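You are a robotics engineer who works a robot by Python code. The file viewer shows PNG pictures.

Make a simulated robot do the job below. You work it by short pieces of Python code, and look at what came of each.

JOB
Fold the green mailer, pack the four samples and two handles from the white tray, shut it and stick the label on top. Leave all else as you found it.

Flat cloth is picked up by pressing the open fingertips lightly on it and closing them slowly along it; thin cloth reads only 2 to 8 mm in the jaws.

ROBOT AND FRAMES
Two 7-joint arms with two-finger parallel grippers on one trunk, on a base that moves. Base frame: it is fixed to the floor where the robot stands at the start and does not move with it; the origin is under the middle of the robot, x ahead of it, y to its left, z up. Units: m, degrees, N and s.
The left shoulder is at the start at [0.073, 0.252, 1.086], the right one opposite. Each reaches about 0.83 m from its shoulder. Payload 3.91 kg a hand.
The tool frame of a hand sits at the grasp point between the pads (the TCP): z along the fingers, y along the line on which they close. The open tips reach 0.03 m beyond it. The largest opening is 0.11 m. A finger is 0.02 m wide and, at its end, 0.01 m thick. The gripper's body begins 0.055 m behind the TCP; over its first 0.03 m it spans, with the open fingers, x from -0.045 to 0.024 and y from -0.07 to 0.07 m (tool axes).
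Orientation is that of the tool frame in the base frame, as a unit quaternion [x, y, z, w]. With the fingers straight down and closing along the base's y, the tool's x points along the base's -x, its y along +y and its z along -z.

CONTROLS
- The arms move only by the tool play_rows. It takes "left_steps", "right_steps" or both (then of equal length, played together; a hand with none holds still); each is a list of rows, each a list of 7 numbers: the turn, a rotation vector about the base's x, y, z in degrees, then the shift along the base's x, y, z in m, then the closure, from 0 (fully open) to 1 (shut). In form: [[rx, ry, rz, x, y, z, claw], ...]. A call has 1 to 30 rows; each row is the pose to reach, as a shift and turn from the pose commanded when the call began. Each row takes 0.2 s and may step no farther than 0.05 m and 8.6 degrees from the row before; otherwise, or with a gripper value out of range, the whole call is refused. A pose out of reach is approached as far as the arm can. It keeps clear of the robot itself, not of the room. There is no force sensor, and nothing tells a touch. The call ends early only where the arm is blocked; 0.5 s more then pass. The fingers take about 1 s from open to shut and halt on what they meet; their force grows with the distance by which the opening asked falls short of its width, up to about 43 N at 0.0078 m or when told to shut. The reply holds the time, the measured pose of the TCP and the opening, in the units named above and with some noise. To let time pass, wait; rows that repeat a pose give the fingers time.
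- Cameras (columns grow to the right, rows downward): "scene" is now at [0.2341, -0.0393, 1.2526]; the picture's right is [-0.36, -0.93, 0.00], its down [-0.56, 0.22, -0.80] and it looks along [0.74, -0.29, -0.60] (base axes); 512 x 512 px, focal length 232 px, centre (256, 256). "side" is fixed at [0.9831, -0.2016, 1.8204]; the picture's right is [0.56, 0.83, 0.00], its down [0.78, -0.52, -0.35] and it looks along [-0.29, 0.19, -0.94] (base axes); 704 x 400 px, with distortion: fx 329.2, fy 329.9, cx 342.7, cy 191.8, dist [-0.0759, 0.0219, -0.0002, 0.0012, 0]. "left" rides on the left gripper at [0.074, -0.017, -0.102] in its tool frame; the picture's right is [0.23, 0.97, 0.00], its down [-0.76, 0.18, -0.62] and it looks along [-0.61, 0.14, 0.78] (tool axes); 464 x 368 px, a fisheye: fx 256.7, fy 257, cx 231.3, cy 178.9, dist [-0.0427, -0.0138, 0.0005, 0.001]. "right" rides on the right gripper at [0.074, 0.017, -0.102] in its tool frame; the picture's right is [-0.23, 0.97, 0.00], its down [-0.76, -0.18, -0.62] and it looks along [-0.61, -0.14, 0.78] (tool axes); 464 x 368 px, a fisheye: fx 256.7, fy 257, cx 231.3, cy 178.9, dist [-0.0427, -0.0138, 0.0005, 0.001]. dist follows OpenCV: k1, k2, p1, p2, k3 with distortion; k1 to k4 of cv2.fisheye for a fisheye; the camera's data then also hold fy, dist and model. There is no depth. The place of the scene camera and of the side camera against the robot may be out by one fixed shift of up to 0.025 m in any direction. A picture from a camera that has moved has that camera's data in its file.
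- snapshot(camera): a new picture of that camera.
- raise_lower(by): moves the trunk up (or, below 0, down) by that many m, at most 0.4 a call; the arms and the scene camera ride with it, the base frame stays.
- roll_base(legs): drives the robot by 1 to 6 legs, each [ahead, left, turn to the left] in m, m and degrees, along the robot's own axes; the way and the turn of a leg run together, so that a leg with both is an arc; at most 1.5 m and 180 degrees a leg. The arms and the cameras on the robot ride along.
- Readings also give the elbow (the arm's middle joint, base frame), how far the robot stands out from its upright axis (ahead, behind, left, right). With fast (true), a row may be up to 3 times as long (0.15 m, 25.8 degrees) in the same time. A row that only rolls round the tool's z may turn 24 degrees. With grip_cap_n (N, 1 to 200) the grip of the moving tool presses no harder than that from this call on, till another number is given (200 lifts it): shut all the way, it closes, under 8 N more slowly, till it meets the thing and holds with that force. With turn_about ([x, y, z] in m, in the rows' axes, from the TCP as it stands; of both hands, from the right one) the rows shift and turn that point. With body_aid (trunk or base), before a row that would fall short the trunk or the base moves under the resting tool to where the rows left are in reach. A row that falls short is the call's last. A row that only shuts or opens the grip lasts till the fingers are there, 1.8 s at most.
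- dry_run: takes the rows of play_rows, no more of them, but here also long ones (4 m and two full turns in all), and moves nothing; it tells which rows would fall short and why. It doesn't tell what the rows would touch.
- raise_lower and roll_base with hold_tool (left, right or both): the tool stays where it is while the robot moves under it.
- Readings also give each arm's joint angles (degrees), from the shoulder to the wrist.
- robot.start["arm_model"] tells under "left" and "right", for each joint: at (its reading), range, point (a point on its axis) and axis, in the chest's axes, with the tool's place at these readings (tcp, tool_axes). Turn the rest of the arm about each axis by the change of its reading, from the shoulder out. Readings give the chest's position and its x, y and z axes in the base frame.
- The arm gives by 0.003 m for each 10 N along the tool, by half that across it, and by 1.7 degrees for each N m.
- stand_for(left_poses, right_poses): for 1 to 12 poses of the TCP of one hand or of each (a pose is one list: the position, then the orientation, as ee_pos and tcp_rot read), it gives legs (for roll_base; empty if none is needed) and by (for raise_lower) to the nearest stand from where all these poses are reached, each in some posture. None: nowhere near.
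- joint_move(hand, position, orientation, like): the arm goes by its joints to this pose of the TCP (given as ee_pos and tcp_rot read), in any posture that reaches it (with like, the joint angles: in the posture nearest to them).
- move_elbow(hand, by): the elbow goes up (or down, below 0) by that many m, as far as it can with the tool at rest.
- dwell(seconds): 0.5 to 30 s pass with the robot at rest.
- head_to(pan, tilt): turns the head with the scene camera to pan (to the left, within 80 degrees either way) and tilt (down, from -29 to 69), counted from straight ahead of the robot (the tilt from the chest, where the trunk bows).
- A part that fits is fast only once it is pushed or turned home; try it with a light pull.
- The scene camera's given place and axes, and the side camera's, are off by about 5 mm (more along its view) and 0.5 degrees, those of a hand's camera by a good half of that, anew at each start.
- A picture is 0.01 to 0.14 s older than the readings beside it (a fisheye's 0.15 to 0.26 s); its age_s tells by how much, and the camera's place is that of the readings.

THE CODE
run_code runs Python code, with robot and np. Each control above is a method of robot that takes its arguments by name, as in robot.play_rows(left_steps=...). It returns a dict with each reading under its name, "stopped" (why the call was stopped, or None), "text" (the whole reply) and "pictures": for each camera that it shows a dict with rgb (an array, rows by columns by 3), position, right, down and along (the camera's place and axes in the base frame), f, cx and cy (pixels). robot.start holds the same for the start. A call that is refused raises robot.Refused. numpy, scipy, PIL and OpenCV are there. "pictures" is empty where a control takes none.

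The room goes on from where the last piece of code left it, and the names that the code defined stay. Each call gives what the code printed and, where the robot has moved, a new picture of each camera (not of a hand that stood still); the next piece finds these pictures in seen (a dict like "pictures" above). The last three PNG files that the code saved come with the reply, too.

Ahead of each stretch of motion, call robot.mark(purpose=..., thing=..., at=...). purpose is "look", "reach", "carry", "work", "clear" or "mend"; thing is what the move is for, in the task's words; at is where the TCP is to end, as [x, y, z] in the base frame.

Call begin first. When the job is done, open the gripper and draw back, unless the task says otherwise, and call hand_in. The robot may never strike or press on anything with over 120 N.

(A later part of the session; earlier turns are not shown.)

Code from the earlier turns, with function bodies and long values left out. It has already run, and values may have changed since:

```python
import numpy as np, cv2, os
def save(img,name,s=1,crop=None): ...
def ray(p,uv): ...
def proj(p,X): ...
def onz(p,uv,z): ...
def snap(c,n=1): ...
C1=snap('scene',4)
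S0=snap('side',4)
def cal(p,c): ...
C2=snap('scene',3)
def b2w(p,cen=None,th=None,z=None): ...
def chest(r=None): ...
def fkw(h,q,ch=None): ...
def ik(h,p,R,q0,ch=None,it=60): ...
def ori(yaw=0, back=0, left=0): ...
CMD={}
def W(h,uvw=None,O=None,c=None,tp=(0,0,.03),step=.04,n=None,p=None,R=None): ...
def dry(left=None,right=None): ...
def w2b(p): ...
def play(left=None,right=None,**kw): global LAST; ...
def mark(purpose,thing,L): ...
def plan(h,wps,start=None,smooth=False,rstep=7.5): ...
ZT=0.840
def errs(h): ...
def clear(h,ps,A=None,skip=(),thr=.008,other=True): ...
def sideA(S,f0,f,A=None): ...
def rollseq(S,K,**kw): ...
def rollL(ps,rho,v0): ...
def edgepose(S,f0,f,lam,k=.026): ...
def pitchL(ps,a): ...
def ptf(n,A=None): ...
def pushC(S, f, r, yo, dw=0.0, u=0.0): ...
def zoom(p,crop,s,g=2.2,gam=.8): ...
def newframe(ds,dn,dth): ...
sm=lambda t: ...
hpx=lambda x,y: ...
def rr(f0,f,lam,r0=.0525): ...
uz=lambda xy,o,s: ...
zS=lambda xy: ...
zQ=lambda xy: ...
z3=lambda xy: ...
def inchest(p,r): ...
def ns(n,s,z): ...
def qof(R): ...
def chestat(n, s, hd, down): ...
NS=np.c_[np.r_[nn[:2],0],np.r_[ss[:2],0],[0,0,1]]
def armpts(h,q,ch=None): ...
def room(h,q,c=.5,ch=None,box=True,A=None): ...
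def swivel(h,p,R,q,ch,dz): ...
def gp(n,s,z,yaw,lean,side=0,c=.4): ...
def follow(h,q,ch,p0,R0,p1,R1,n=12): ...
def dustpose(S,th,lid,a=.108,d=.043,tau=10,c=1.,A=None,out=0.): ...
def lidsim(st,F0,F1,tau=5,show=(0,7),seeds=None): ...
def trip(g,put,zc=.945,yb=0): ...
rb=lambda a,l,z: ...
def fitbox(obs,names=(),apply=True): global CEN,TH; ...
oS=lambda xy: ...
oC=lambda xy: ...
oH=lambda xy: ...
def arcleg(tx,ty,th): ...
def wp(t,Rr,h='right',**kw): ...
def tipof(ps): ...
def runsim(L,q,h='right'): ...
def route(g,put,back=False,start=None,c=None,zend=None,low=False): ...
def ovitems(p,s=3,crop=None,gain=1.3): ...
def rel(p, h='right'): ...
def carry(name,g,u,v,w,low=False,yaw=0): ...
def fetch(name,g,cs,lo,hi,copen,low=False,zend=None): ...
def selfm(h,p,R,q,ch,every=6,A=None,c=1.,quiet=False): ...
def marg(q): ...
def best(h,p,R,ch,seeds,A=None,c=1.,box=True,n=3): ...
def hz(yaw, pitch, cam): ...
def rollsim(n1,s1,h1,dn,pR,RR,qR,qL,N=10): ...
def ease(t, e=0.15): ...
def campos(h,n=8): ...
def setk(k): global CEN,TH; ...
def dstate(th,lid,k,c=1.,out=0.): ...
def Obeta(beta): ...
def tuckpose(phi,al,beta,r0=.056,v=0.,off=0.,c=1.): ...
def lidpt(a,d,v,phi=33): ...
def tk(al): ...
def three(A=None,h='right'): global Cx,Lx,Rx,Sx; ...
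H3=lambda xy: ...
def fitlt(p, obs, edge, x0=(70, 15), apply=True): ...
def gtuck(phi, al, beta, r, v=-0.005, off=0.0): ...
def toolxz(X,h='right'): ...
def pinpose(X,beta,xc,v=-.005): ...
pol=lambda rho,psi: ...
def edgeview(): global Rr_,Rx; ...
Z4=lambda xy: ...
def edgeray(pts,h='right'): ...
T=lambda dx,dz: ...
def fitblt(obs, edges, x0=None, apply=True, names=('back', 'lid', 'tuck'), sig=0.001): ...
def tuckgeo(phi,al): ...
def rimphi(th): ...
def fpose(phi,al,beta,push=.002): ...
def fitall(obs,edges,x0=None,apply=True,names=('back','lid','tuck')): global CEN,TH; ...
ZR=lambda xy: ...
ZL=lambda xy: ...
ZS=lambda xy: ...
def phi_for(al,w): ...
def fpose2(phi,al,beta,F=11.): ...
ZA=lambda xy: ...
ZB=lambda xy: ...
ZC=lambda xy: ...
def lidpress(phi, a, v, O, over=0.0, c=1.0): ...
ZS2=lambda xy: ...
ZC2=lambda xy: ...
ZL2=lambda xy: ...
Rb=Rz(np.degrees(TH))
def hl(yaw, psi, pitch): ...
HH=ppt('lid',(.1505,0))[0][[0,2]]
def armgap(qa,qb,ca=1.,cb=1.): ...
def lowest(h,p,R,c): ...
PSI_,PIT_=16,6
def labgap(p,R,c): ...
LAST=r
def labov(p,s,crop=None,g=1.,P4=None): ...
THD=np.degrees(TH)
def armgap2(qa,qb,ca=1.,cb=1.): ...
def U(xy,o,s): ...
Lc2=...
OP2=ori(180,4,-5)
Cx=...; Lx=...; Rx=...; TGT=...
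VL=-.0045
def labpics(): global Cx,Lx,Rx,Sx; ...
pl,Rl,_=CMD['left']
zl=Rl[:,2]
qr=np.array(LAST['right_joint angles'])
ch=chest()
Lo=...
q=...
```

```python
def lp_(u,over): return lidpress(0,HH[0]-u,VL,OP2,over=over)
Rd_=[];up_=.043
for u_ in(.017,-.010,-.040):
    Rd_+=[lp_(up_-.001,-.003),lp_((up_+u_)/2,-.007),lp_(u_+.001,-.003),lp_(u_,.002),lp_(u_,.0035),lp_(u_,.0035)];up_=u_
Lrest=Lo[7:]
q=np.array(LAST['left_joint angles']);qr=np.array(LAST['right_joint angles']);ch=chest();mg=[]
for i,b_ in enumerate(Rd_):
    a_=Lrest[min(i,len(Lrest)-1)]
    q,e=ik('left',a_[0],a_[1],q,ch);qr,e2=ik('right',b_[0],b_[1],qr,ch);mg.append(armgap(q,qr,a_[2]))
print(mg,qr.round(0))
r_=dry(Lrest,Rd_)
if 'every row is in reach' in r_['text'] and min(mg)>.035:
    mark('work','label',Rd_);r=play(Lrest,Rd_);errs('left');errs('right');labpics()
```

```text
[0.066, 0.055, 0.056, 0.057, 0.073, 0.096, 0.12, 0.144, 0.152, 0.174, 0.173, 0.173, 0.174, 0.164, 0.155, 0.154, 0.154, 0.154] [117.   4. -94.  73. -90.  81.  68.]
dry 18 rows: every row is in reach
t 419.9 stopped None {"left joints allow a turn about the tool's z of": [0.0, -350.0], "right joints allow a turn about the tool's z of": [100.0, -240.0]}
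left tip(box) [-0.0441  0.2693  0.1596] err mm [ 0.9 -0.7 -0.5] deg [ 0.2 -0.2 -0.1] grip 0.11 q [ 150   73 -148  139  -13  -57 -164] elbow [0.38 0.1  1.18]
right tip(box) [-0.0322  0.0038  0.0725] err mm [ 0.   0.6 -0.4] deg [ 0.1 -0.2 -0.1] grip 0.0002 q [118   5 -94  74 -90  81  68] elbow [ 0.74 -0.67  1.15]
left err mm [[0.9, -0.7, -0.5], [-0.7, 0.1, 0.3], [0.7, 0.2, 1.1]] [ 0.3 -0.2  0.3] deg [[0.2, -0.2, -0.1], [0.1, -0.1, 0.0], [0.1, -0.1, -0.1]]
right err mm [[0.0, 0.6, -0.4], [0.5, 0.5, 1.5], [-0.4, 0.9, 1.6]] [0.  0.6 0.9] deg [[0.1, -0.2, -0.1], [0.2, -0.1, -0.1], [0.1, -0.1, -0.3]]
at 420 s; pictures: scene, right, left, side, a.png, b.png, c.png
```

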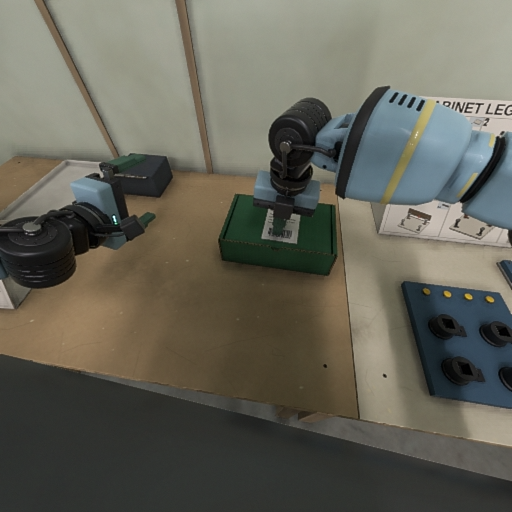

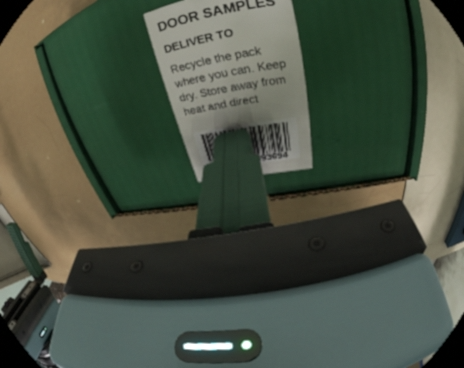

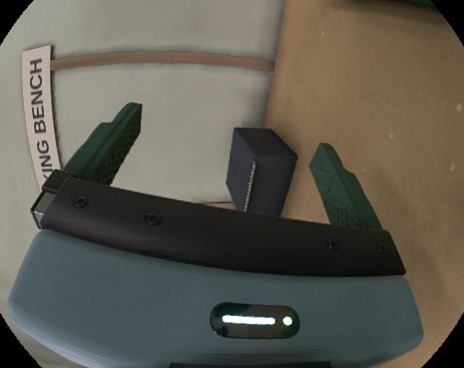

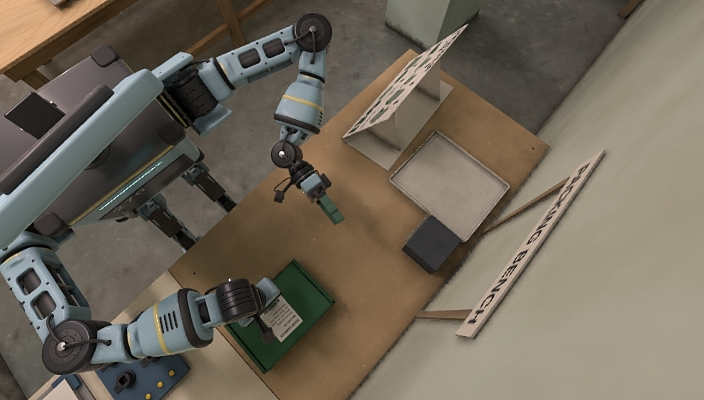

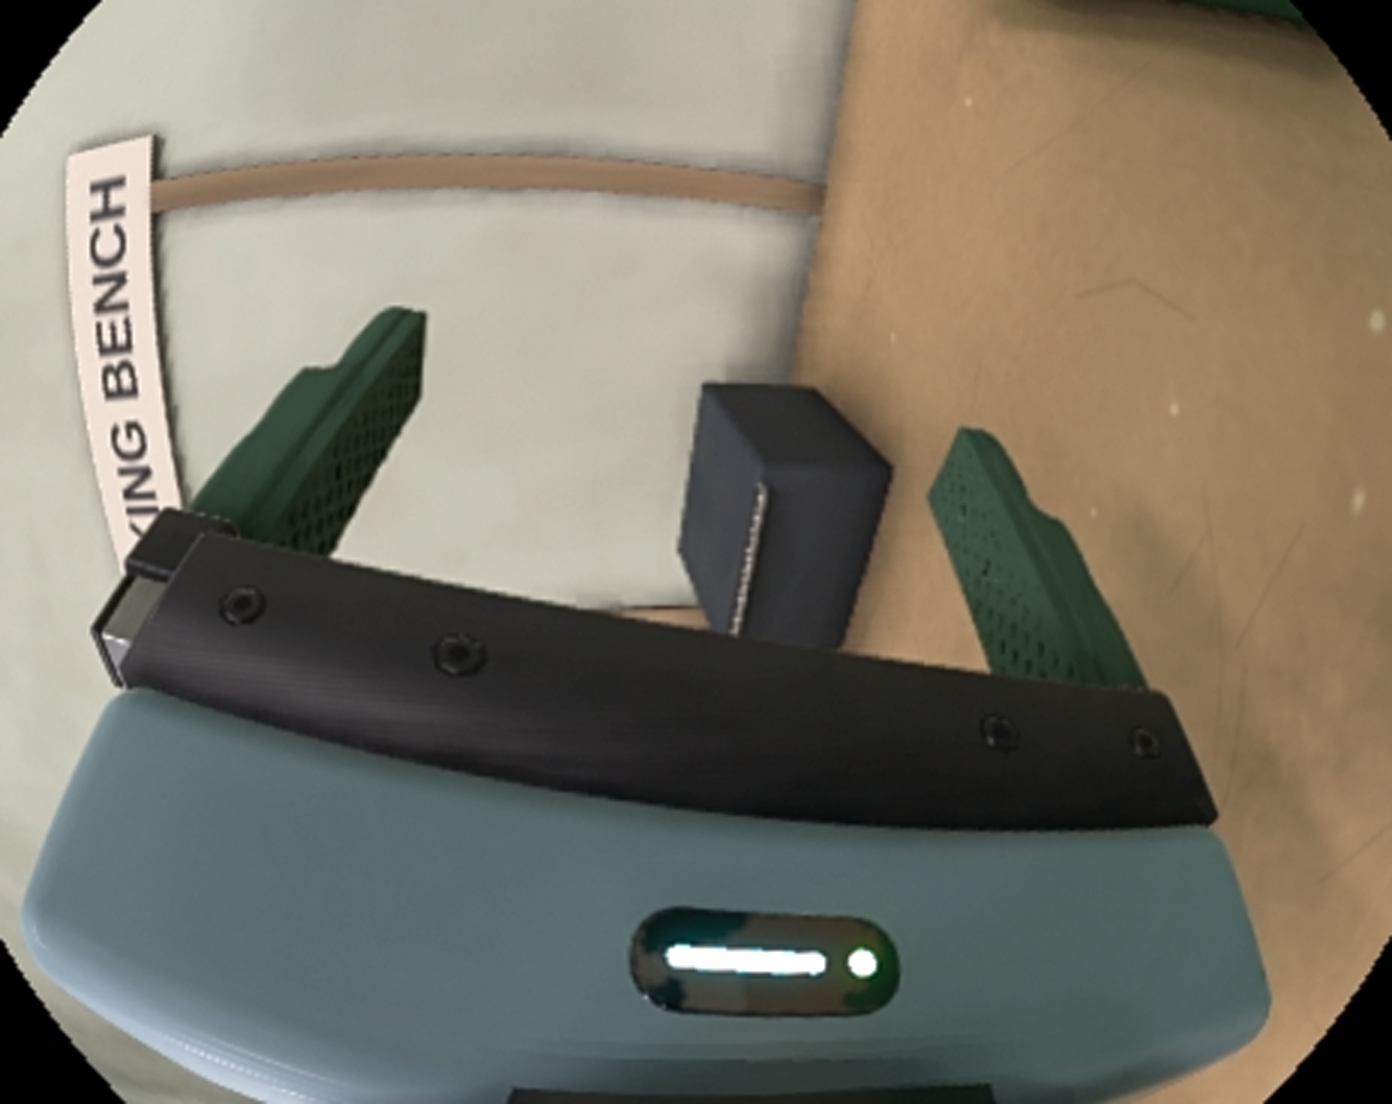

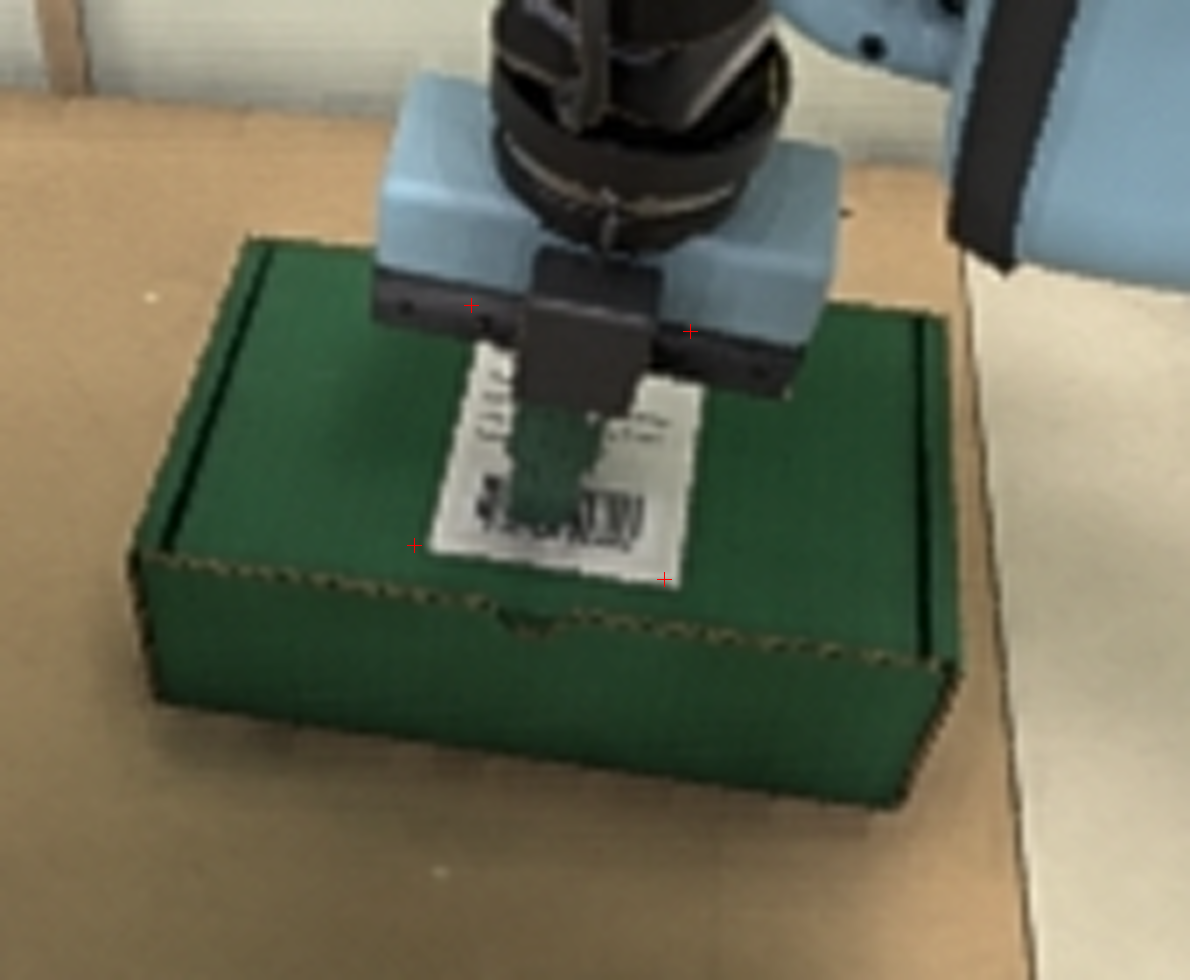

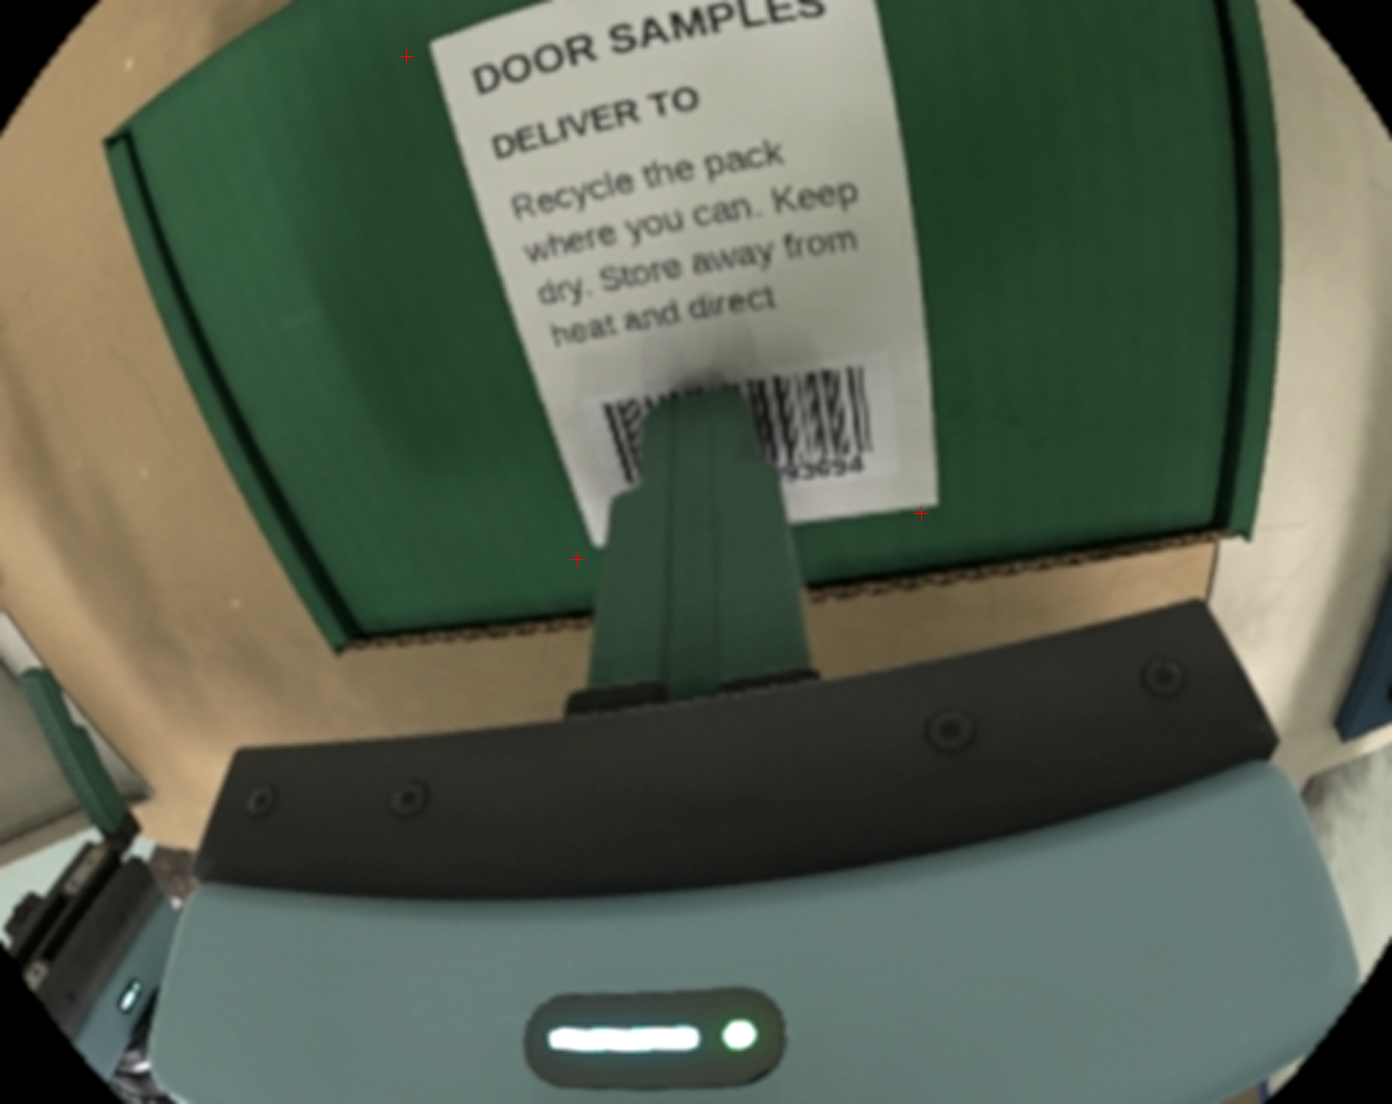

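```python
p0_,R0_,_=CMD['left'];p1_,R1_,_=Lc2[-1];dR=R1_@R0_.T
Lold=dict(Lx);Lold['position']=p1_+Rb@[.0014,0,-.001]+dR@(np.array(Lx['position'])-p0_)
for k_ in('right','down','along'):Lold[k_]=dR@np.array(Lx[k_])
print((proj(Lold,TGT)+.5)*3-.5)
for nm_,px_ in(('far corner',(741,73)),('kink',(773,133)),('kink2',(745,207)),('near corner',(743,318))):
    d_=ray(Lold,U(px_,(0,0),3))[0]@Rb;o_=w2b(Lold['position']);t_=(-.0425-o_[1])/d_[1];print(nm_,(o_+t_*d_).round(4))
for nm_,px_ in(('farL',(430,43)),('nearR',(938,503)),('nearL',(594,547))):
    print(nm_,w2b(onz(Rx,U(px_,(0,0),3),ZT+.0745)).round(4))
save(zoom(Rx,(330,120,440,200),10,2.2,.8),'a.png');save(zoom(Rx,(80,160,210,240),10,2.2,.8),'b.png');save(zoom(Cx,(210,215,345,285),9,2.,.8),'c.png')
```

```text
[[866.1292 348.668 ]
 [742.5728 592.5444]
 [680.4619 291.2263]
 [737.9277  85.6196]]
far corner [ 0.0559 -0.0425  0.0755]
kink [ 0.0144 -0.0425  0.0761]
kink2 [-0.0243 -0.0425  0.0906]
near corner [-0.0585 -0.0425  0.0976]
farL [[0.0576 0.0328 0.0745]]
nearR [[-0.0555 -0.0419  0.0745]]
nearL [[-0.0548  0.0333  0.0745]]
at 420 s; pictures: a.png, b.png, c.png
```

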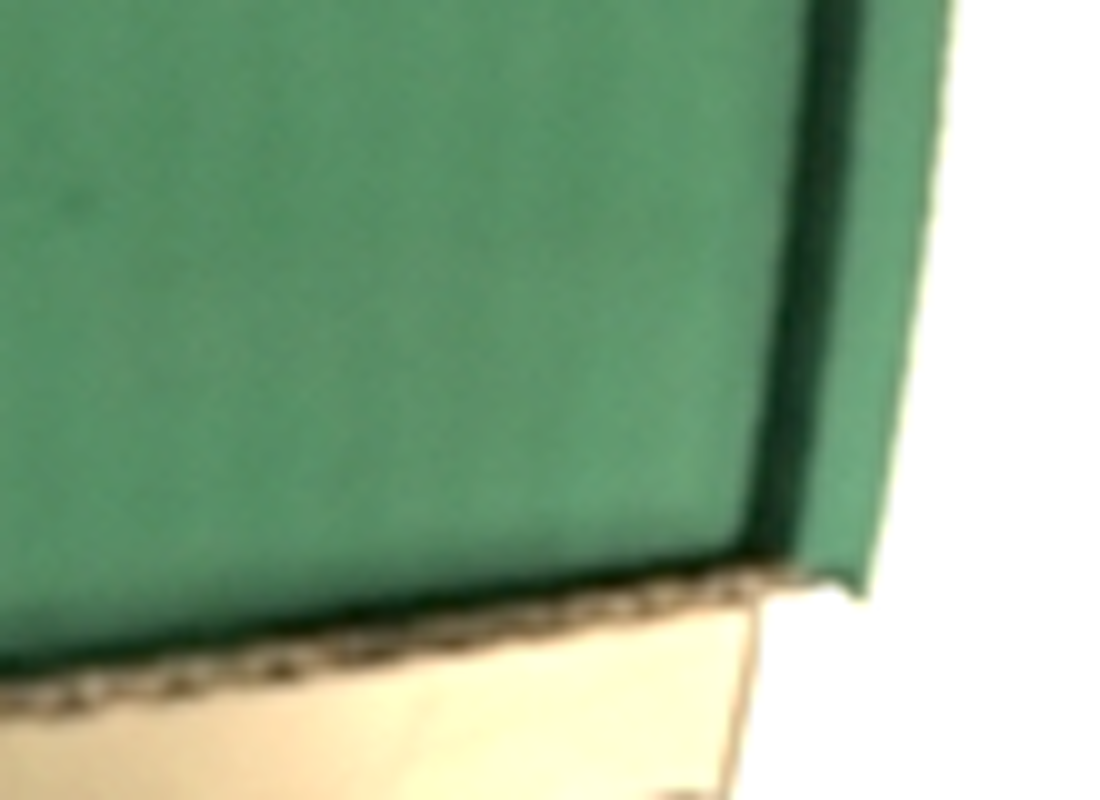

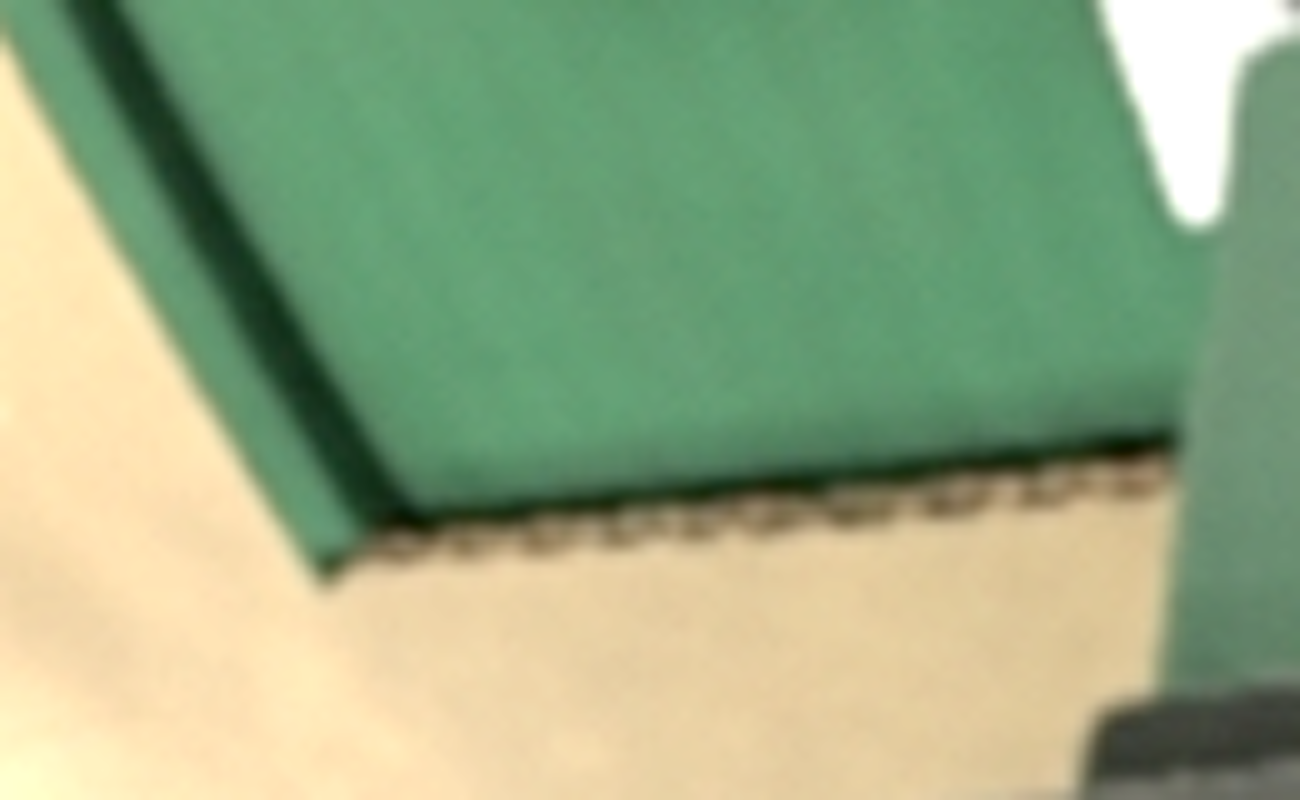

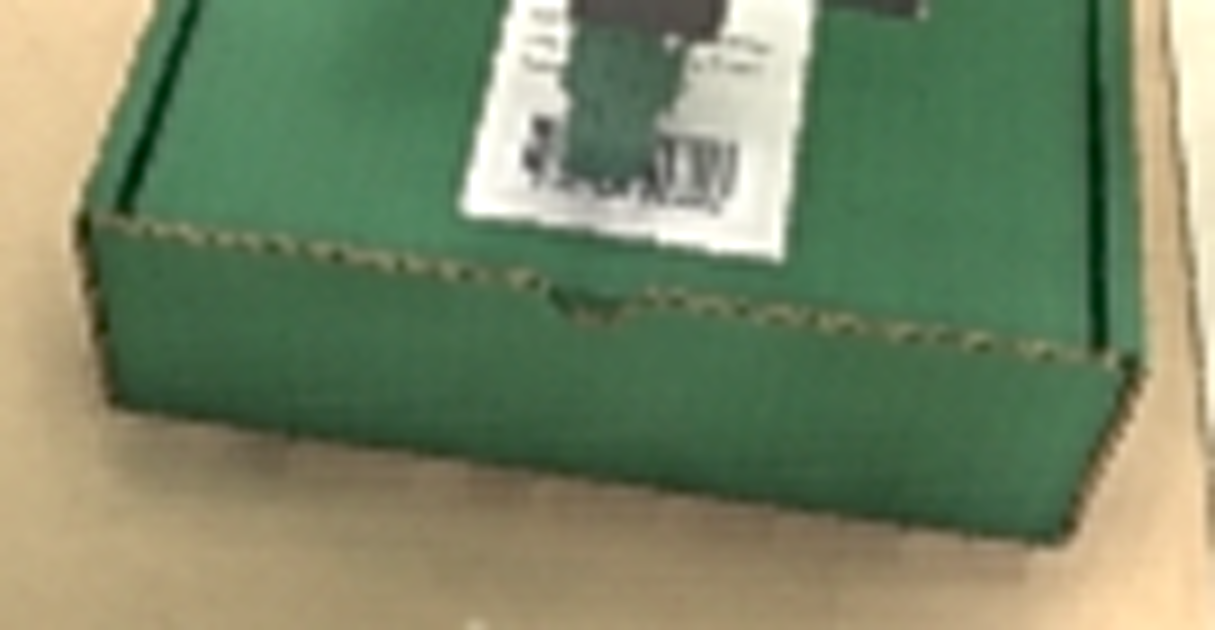

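```python
Rd2=[lp_(-.040,.0055)]
mark('work','label',Rd2);r=play(None,Rd2);errs('right')
```

```text
t 420.3 stopped None {"right joints allow a turn about the tool's z of": [100.0, -240.0]}
left tip(box) [-0.0442  0.269   0.1596] err mm [ 0.8 -1.  -0.4] deg [ 0.3  0.  -0.1] grip 0.11 q [ 150   73 -148  139  -13  -57 -164] elbow [0.38 0.1  1.18]
right tip(box) [-0.0322  0.0037  0.0724] err mm [0.  0.6 1.5] deg [ 0.  -0.3 -0.2] grip 0.0002 q [118   5 -94  74 -90  81  68] elbow [ 0.74 -0.67  1.15]
right err mm [[0.0, 0.6, 1.5], [0.6, 0.5, 3.3], [-0.5, 1.1, 3.8]] [0.  0.7 2.8] deg [[0.0, -0.3, -0.2], [0.1, -0.1, -0.1], [0.1, -0.1, -0.2]]
at 420 s; pictures: scene, side
```

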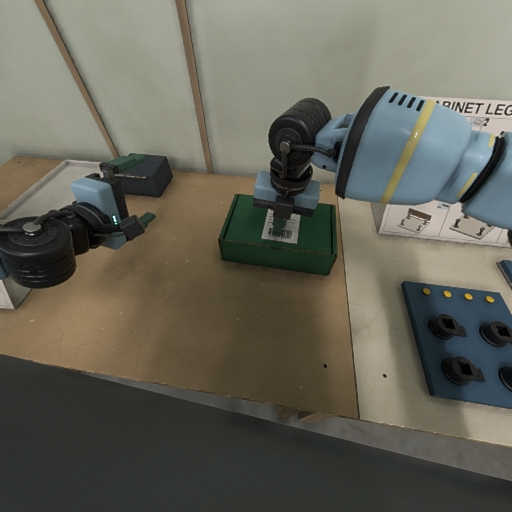

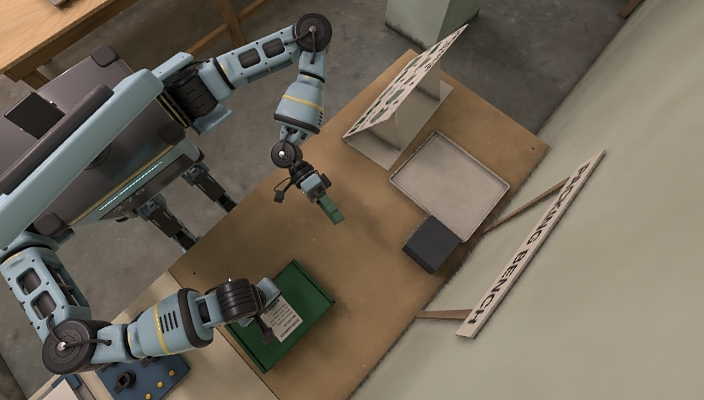

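```python
Rd3=[lp_(-.040,0.),lp_(-.032,-.005),lp_(-.014,-.005),lp_(-.003,-.001),lp_(-.002,.0032),lp_(-.002,.005)]
mark('work','label',Rd3);r=play(None,Rd3);errs('right')
pr_,Rr0,_=CMD['right']
Rout=plan('right',[W('right',p=pr_+[0,0,.022],R=Rr0,c=1.,n=2),W('right',uvw=(-.03,-.04,.14),O=ori(180,6,-9),c=.7,n=3),W('right',uvw=(-.13,-.16,.19),O=ori(180,8,-15),c=0.,n=6)],smooth=1)
qr=np.array(LAST['right_joint angles']);ch=chest()
for b_ in Rout: qr,e2=ik('right',b_[0],b_[1],qr,ch)
print(qr.round(0),e2,room('right',qr,0.),(fkw('right',qr,ch)[2]@NS).round(2)[3:],[clear('right',b_,thr=.015) for b_ in Rout[2:]])
r_=dry(None,Rout)
if 'every row is in reach' in r_['text']:
    mark('clear','green mailer with label',Rout);r=play(None,Rout)
    Rx=cal(snap('right',3),'right');Sx=cal(snap('side',4),'side');Cx=cal(snap('scene',4),'scene')
    save(zoom(Rx,(0,0,464,368),3,1.3,.9),'a.png');save(zoom(Sx,(210,245,350,385),8,1.4,.9),'b.png');save(zoom(Cx,(205,180,355,290),9,1.5,.9),'c.png')
```

```text
t 421.8 stopped None {"right joints allow a turn about the tool's z of": [110.0, -230.0]}
left tip(box) [-0.0443  0.2692  0.1597] err mm [ 0.7 -0.7 -0.4] deg [ 0.  -0.2 -0.1] grip 0.11 q [ 150   73 -148  139  -13  -57 -164] elbow [0.38 0.1  1.18]
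right tip(box) [0.0051 0.0032 0.0752] err mm [-0.7 -0.   3.8] deg [ 0.1 -0.2 -0. ] grip 0.0002 q [117   0 -93  61 -89  81  60] elbow [ 0.73 -0.64  1.14]
right err mm [[-0.7, -0.0, 3.8], [0.3, 0.5, 3.9], [-0.2, 1.0, 3.8]] [-0.2  0.5  3.8] deg [[0.1, -0.2, -0.0], [0.2, -0.0, -0.1], [0.1, -0.1, -0.2]]
[125.  44. -83. 117. -81.  82.  74.] 1.3867359086219858e-05 {'sheet': 0.62, 'wall': 0.325, 'disp': 0.533, 'torso': 0.166, 'lid': 0.303} [[ 0.49 -1.02  1.19]
 [ 0.54 -0.94  1.21]
 [ 0.61 -0.74  1.24]
 [ 0.62 -0.73  1.19]] [{}, {}, {}, {}, {}, {}, {}, {}, {}]
dry 11 rows: every row is in reach
t 424.5 stopped None {"right joints allow a turn about the tool's z of": [100.0, -240.0]}
left tip(box) [-0.0439  0.2694  0.1594] err mm [ 1.1 -0.6 -0.7] deg [ 0.  -0.2 -0.1] grip 0.11 q [ 148   73 -146  139  -13  -57 -164] elbow [0.38 0.1  1.18]
right tip(box) [-0.1292 -0.1587  0.1877] err mm [ 0.8  1.4 -2.3] deg [-0.1  0.  -0.3] grip 0.1097 q [125  43 -83 117 -82  82  75] elbow [ 0.7  -0.89  1.19]
at 424 s; pictures: scene, right, side, a.png, b.png, c.png
```

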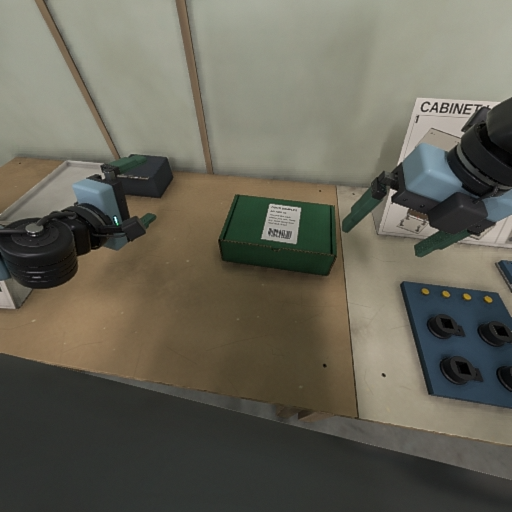

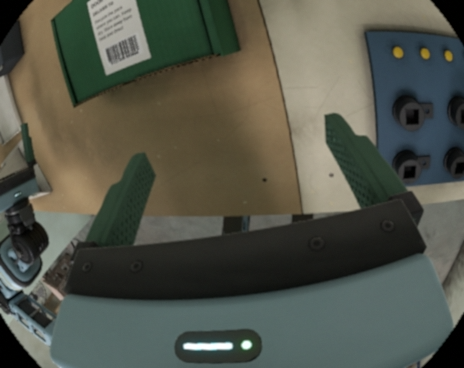

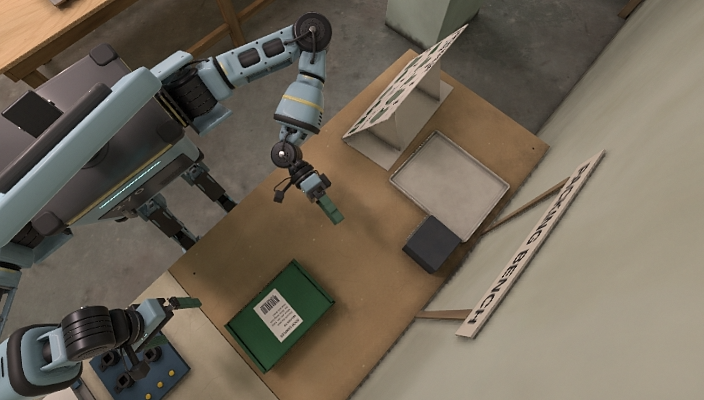

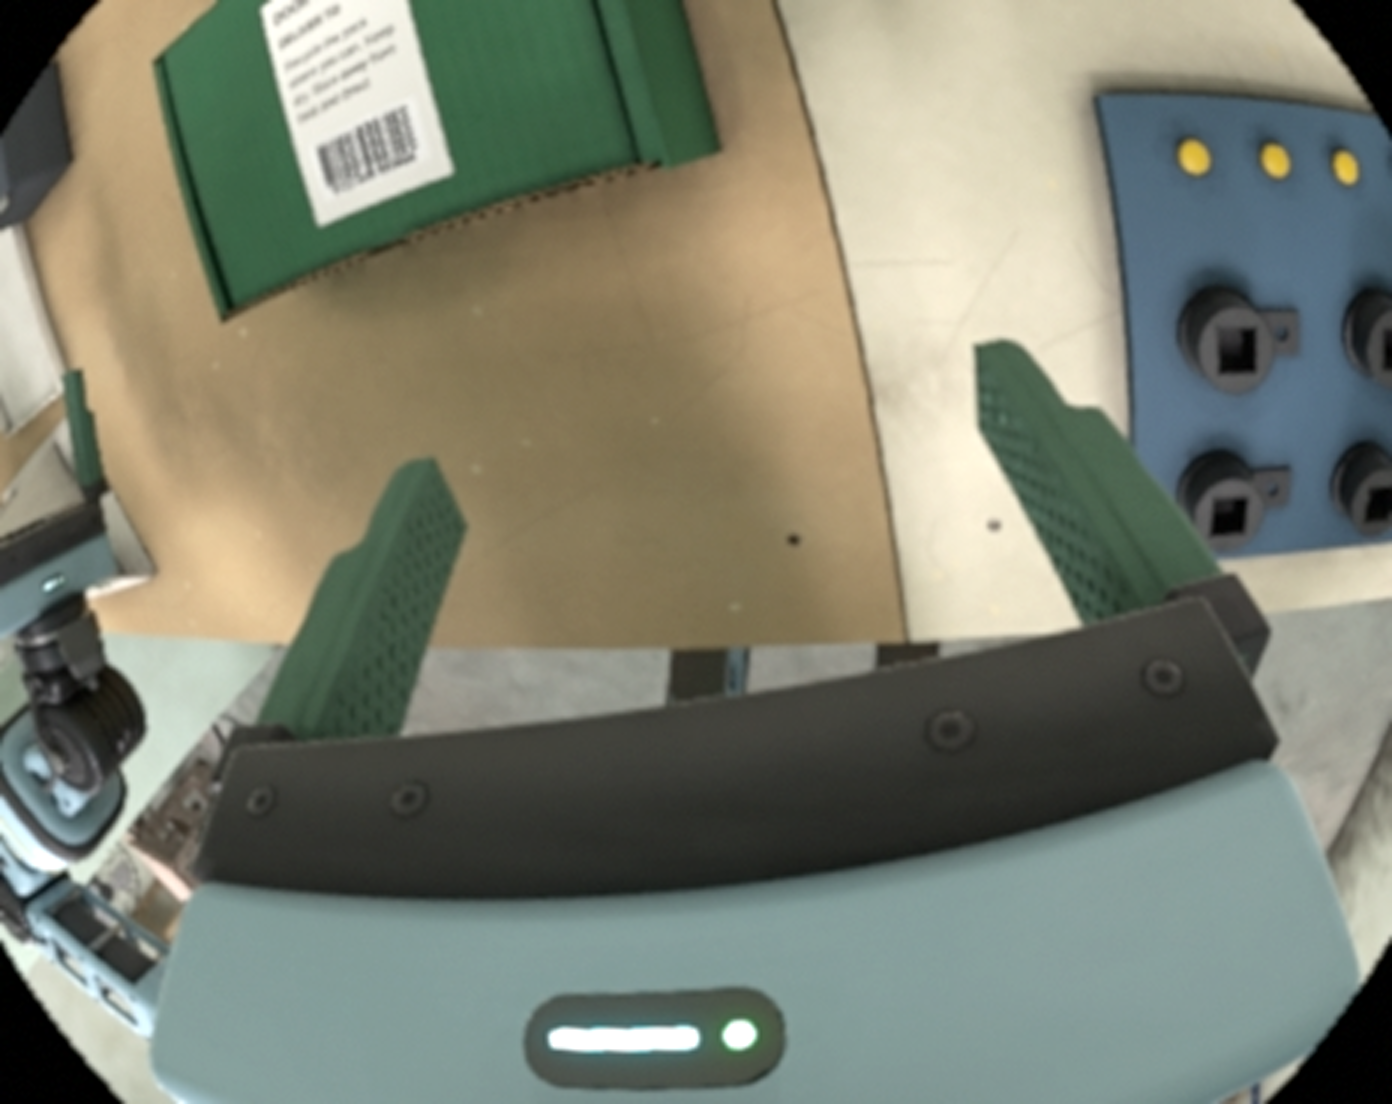

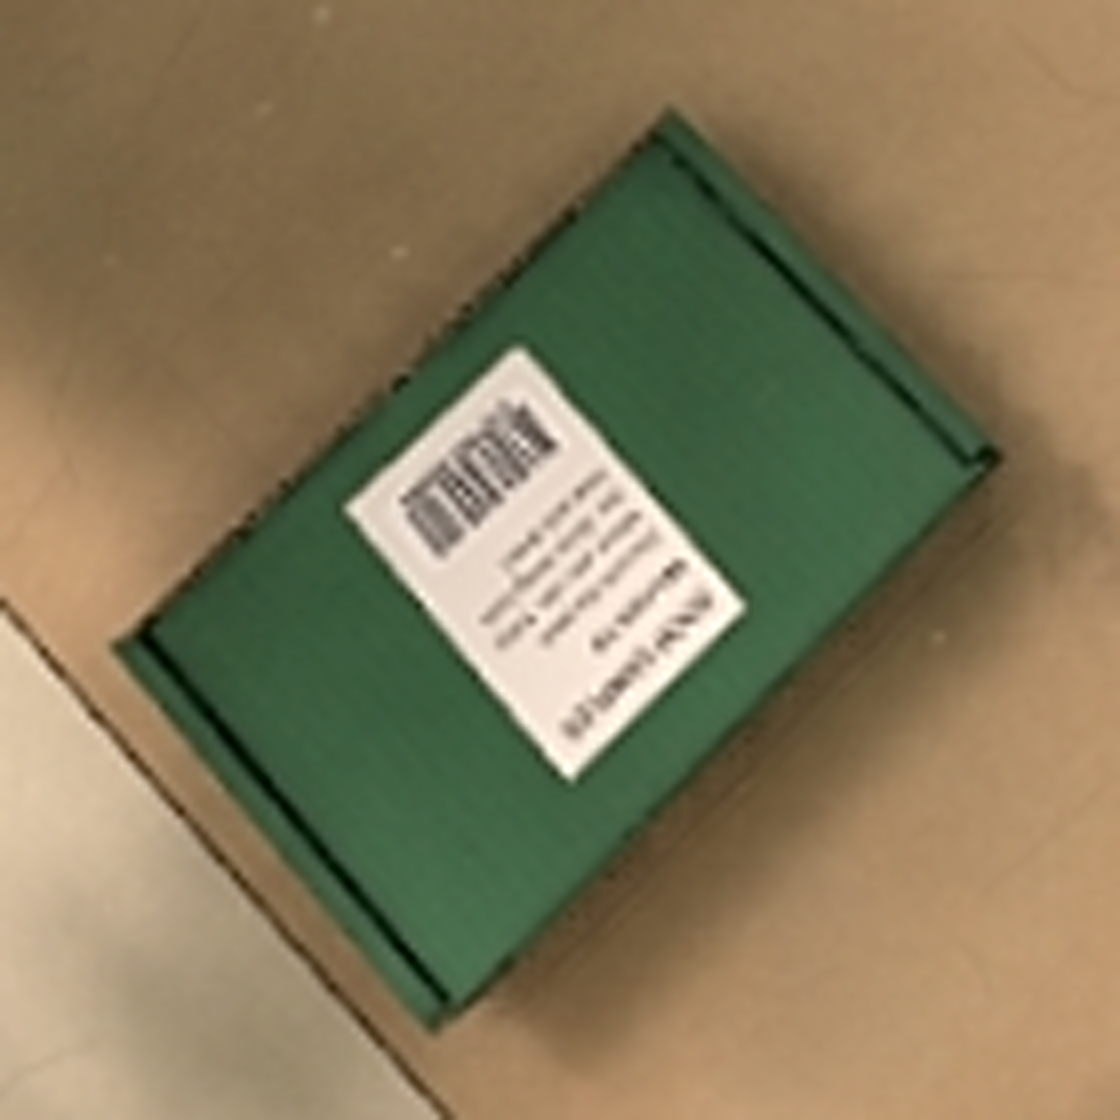

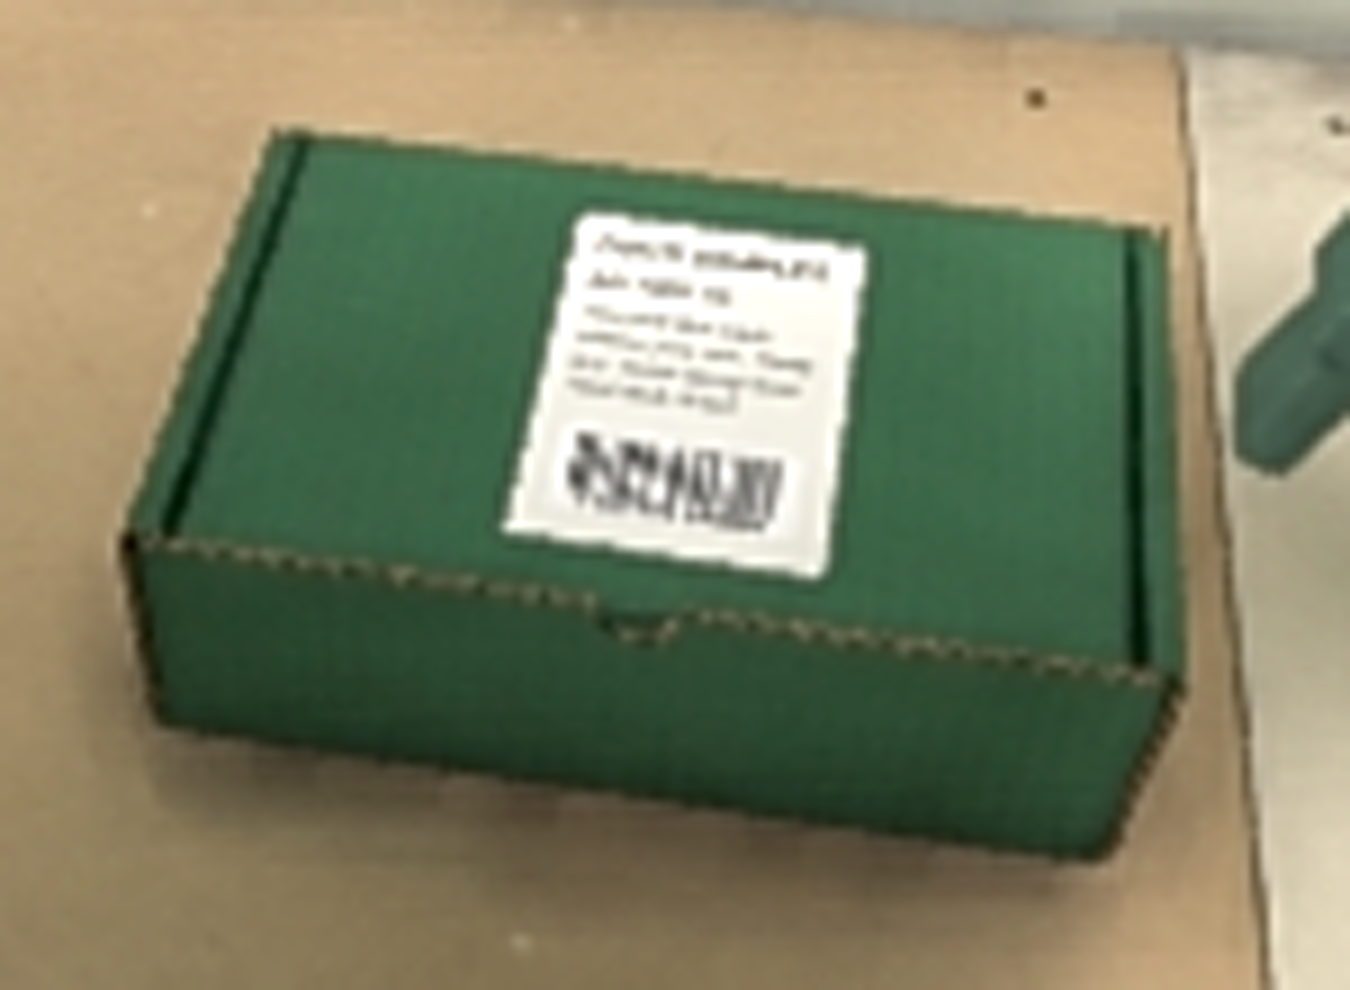

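```python
Sa_,Ca_=Sx,Cx
r=robot.dwell(seconds=3);LAST=r
Sx=cal(snap('side',4),'side');Cx=cal(snap('scene',4),'scene')
def dif(a,b,c):
    x0,y0,x1,y1=c;A_=a['rgb'][y0:y1,x0:x1].astype(float);B_=b['rgb'][y0:y1,x0:x1].astype(float);d=np.abs(A_-B_*A_.mean()/B_.mean()).mean(2);return d.mean().round(2),d.max().round(1)
print('box change side',dif(Sa_,Sx,(220,255,340,378)),'scene',dif(Ca_,Cx,(215,190,340,280)))
s0=robot.start['pictures']['side']['rgb'] if 'pictures' in robot.start and 'side' in robot.start['pictures'] else S0['rgb']
save(np.vstack([s0,Sx['rgb']]),'a.png',s=2)
save(((s0.astype(float)+Sx['rgb'])/2).astype(np.uint8),'b.png',s=2)
save(np.hstack([cv2.resize(C1['rgb'],(900,900),interpolation=cv2.INTER_CUBIC),cv2.resize(C2['rgb'],(900,900),interpolation=cv2.INTER_CUBIC)]),'c.png')
print(r['left_grip_width'],r['right_grip_width'])
```

```text
box change side (np.float64(0.64), np.float64(4.7)) scene (np.float64(1.79), np.float64(61.6))
0.11 0.1097
at 427 s; pictures: scene, side, a.png, b.png, c.png
```

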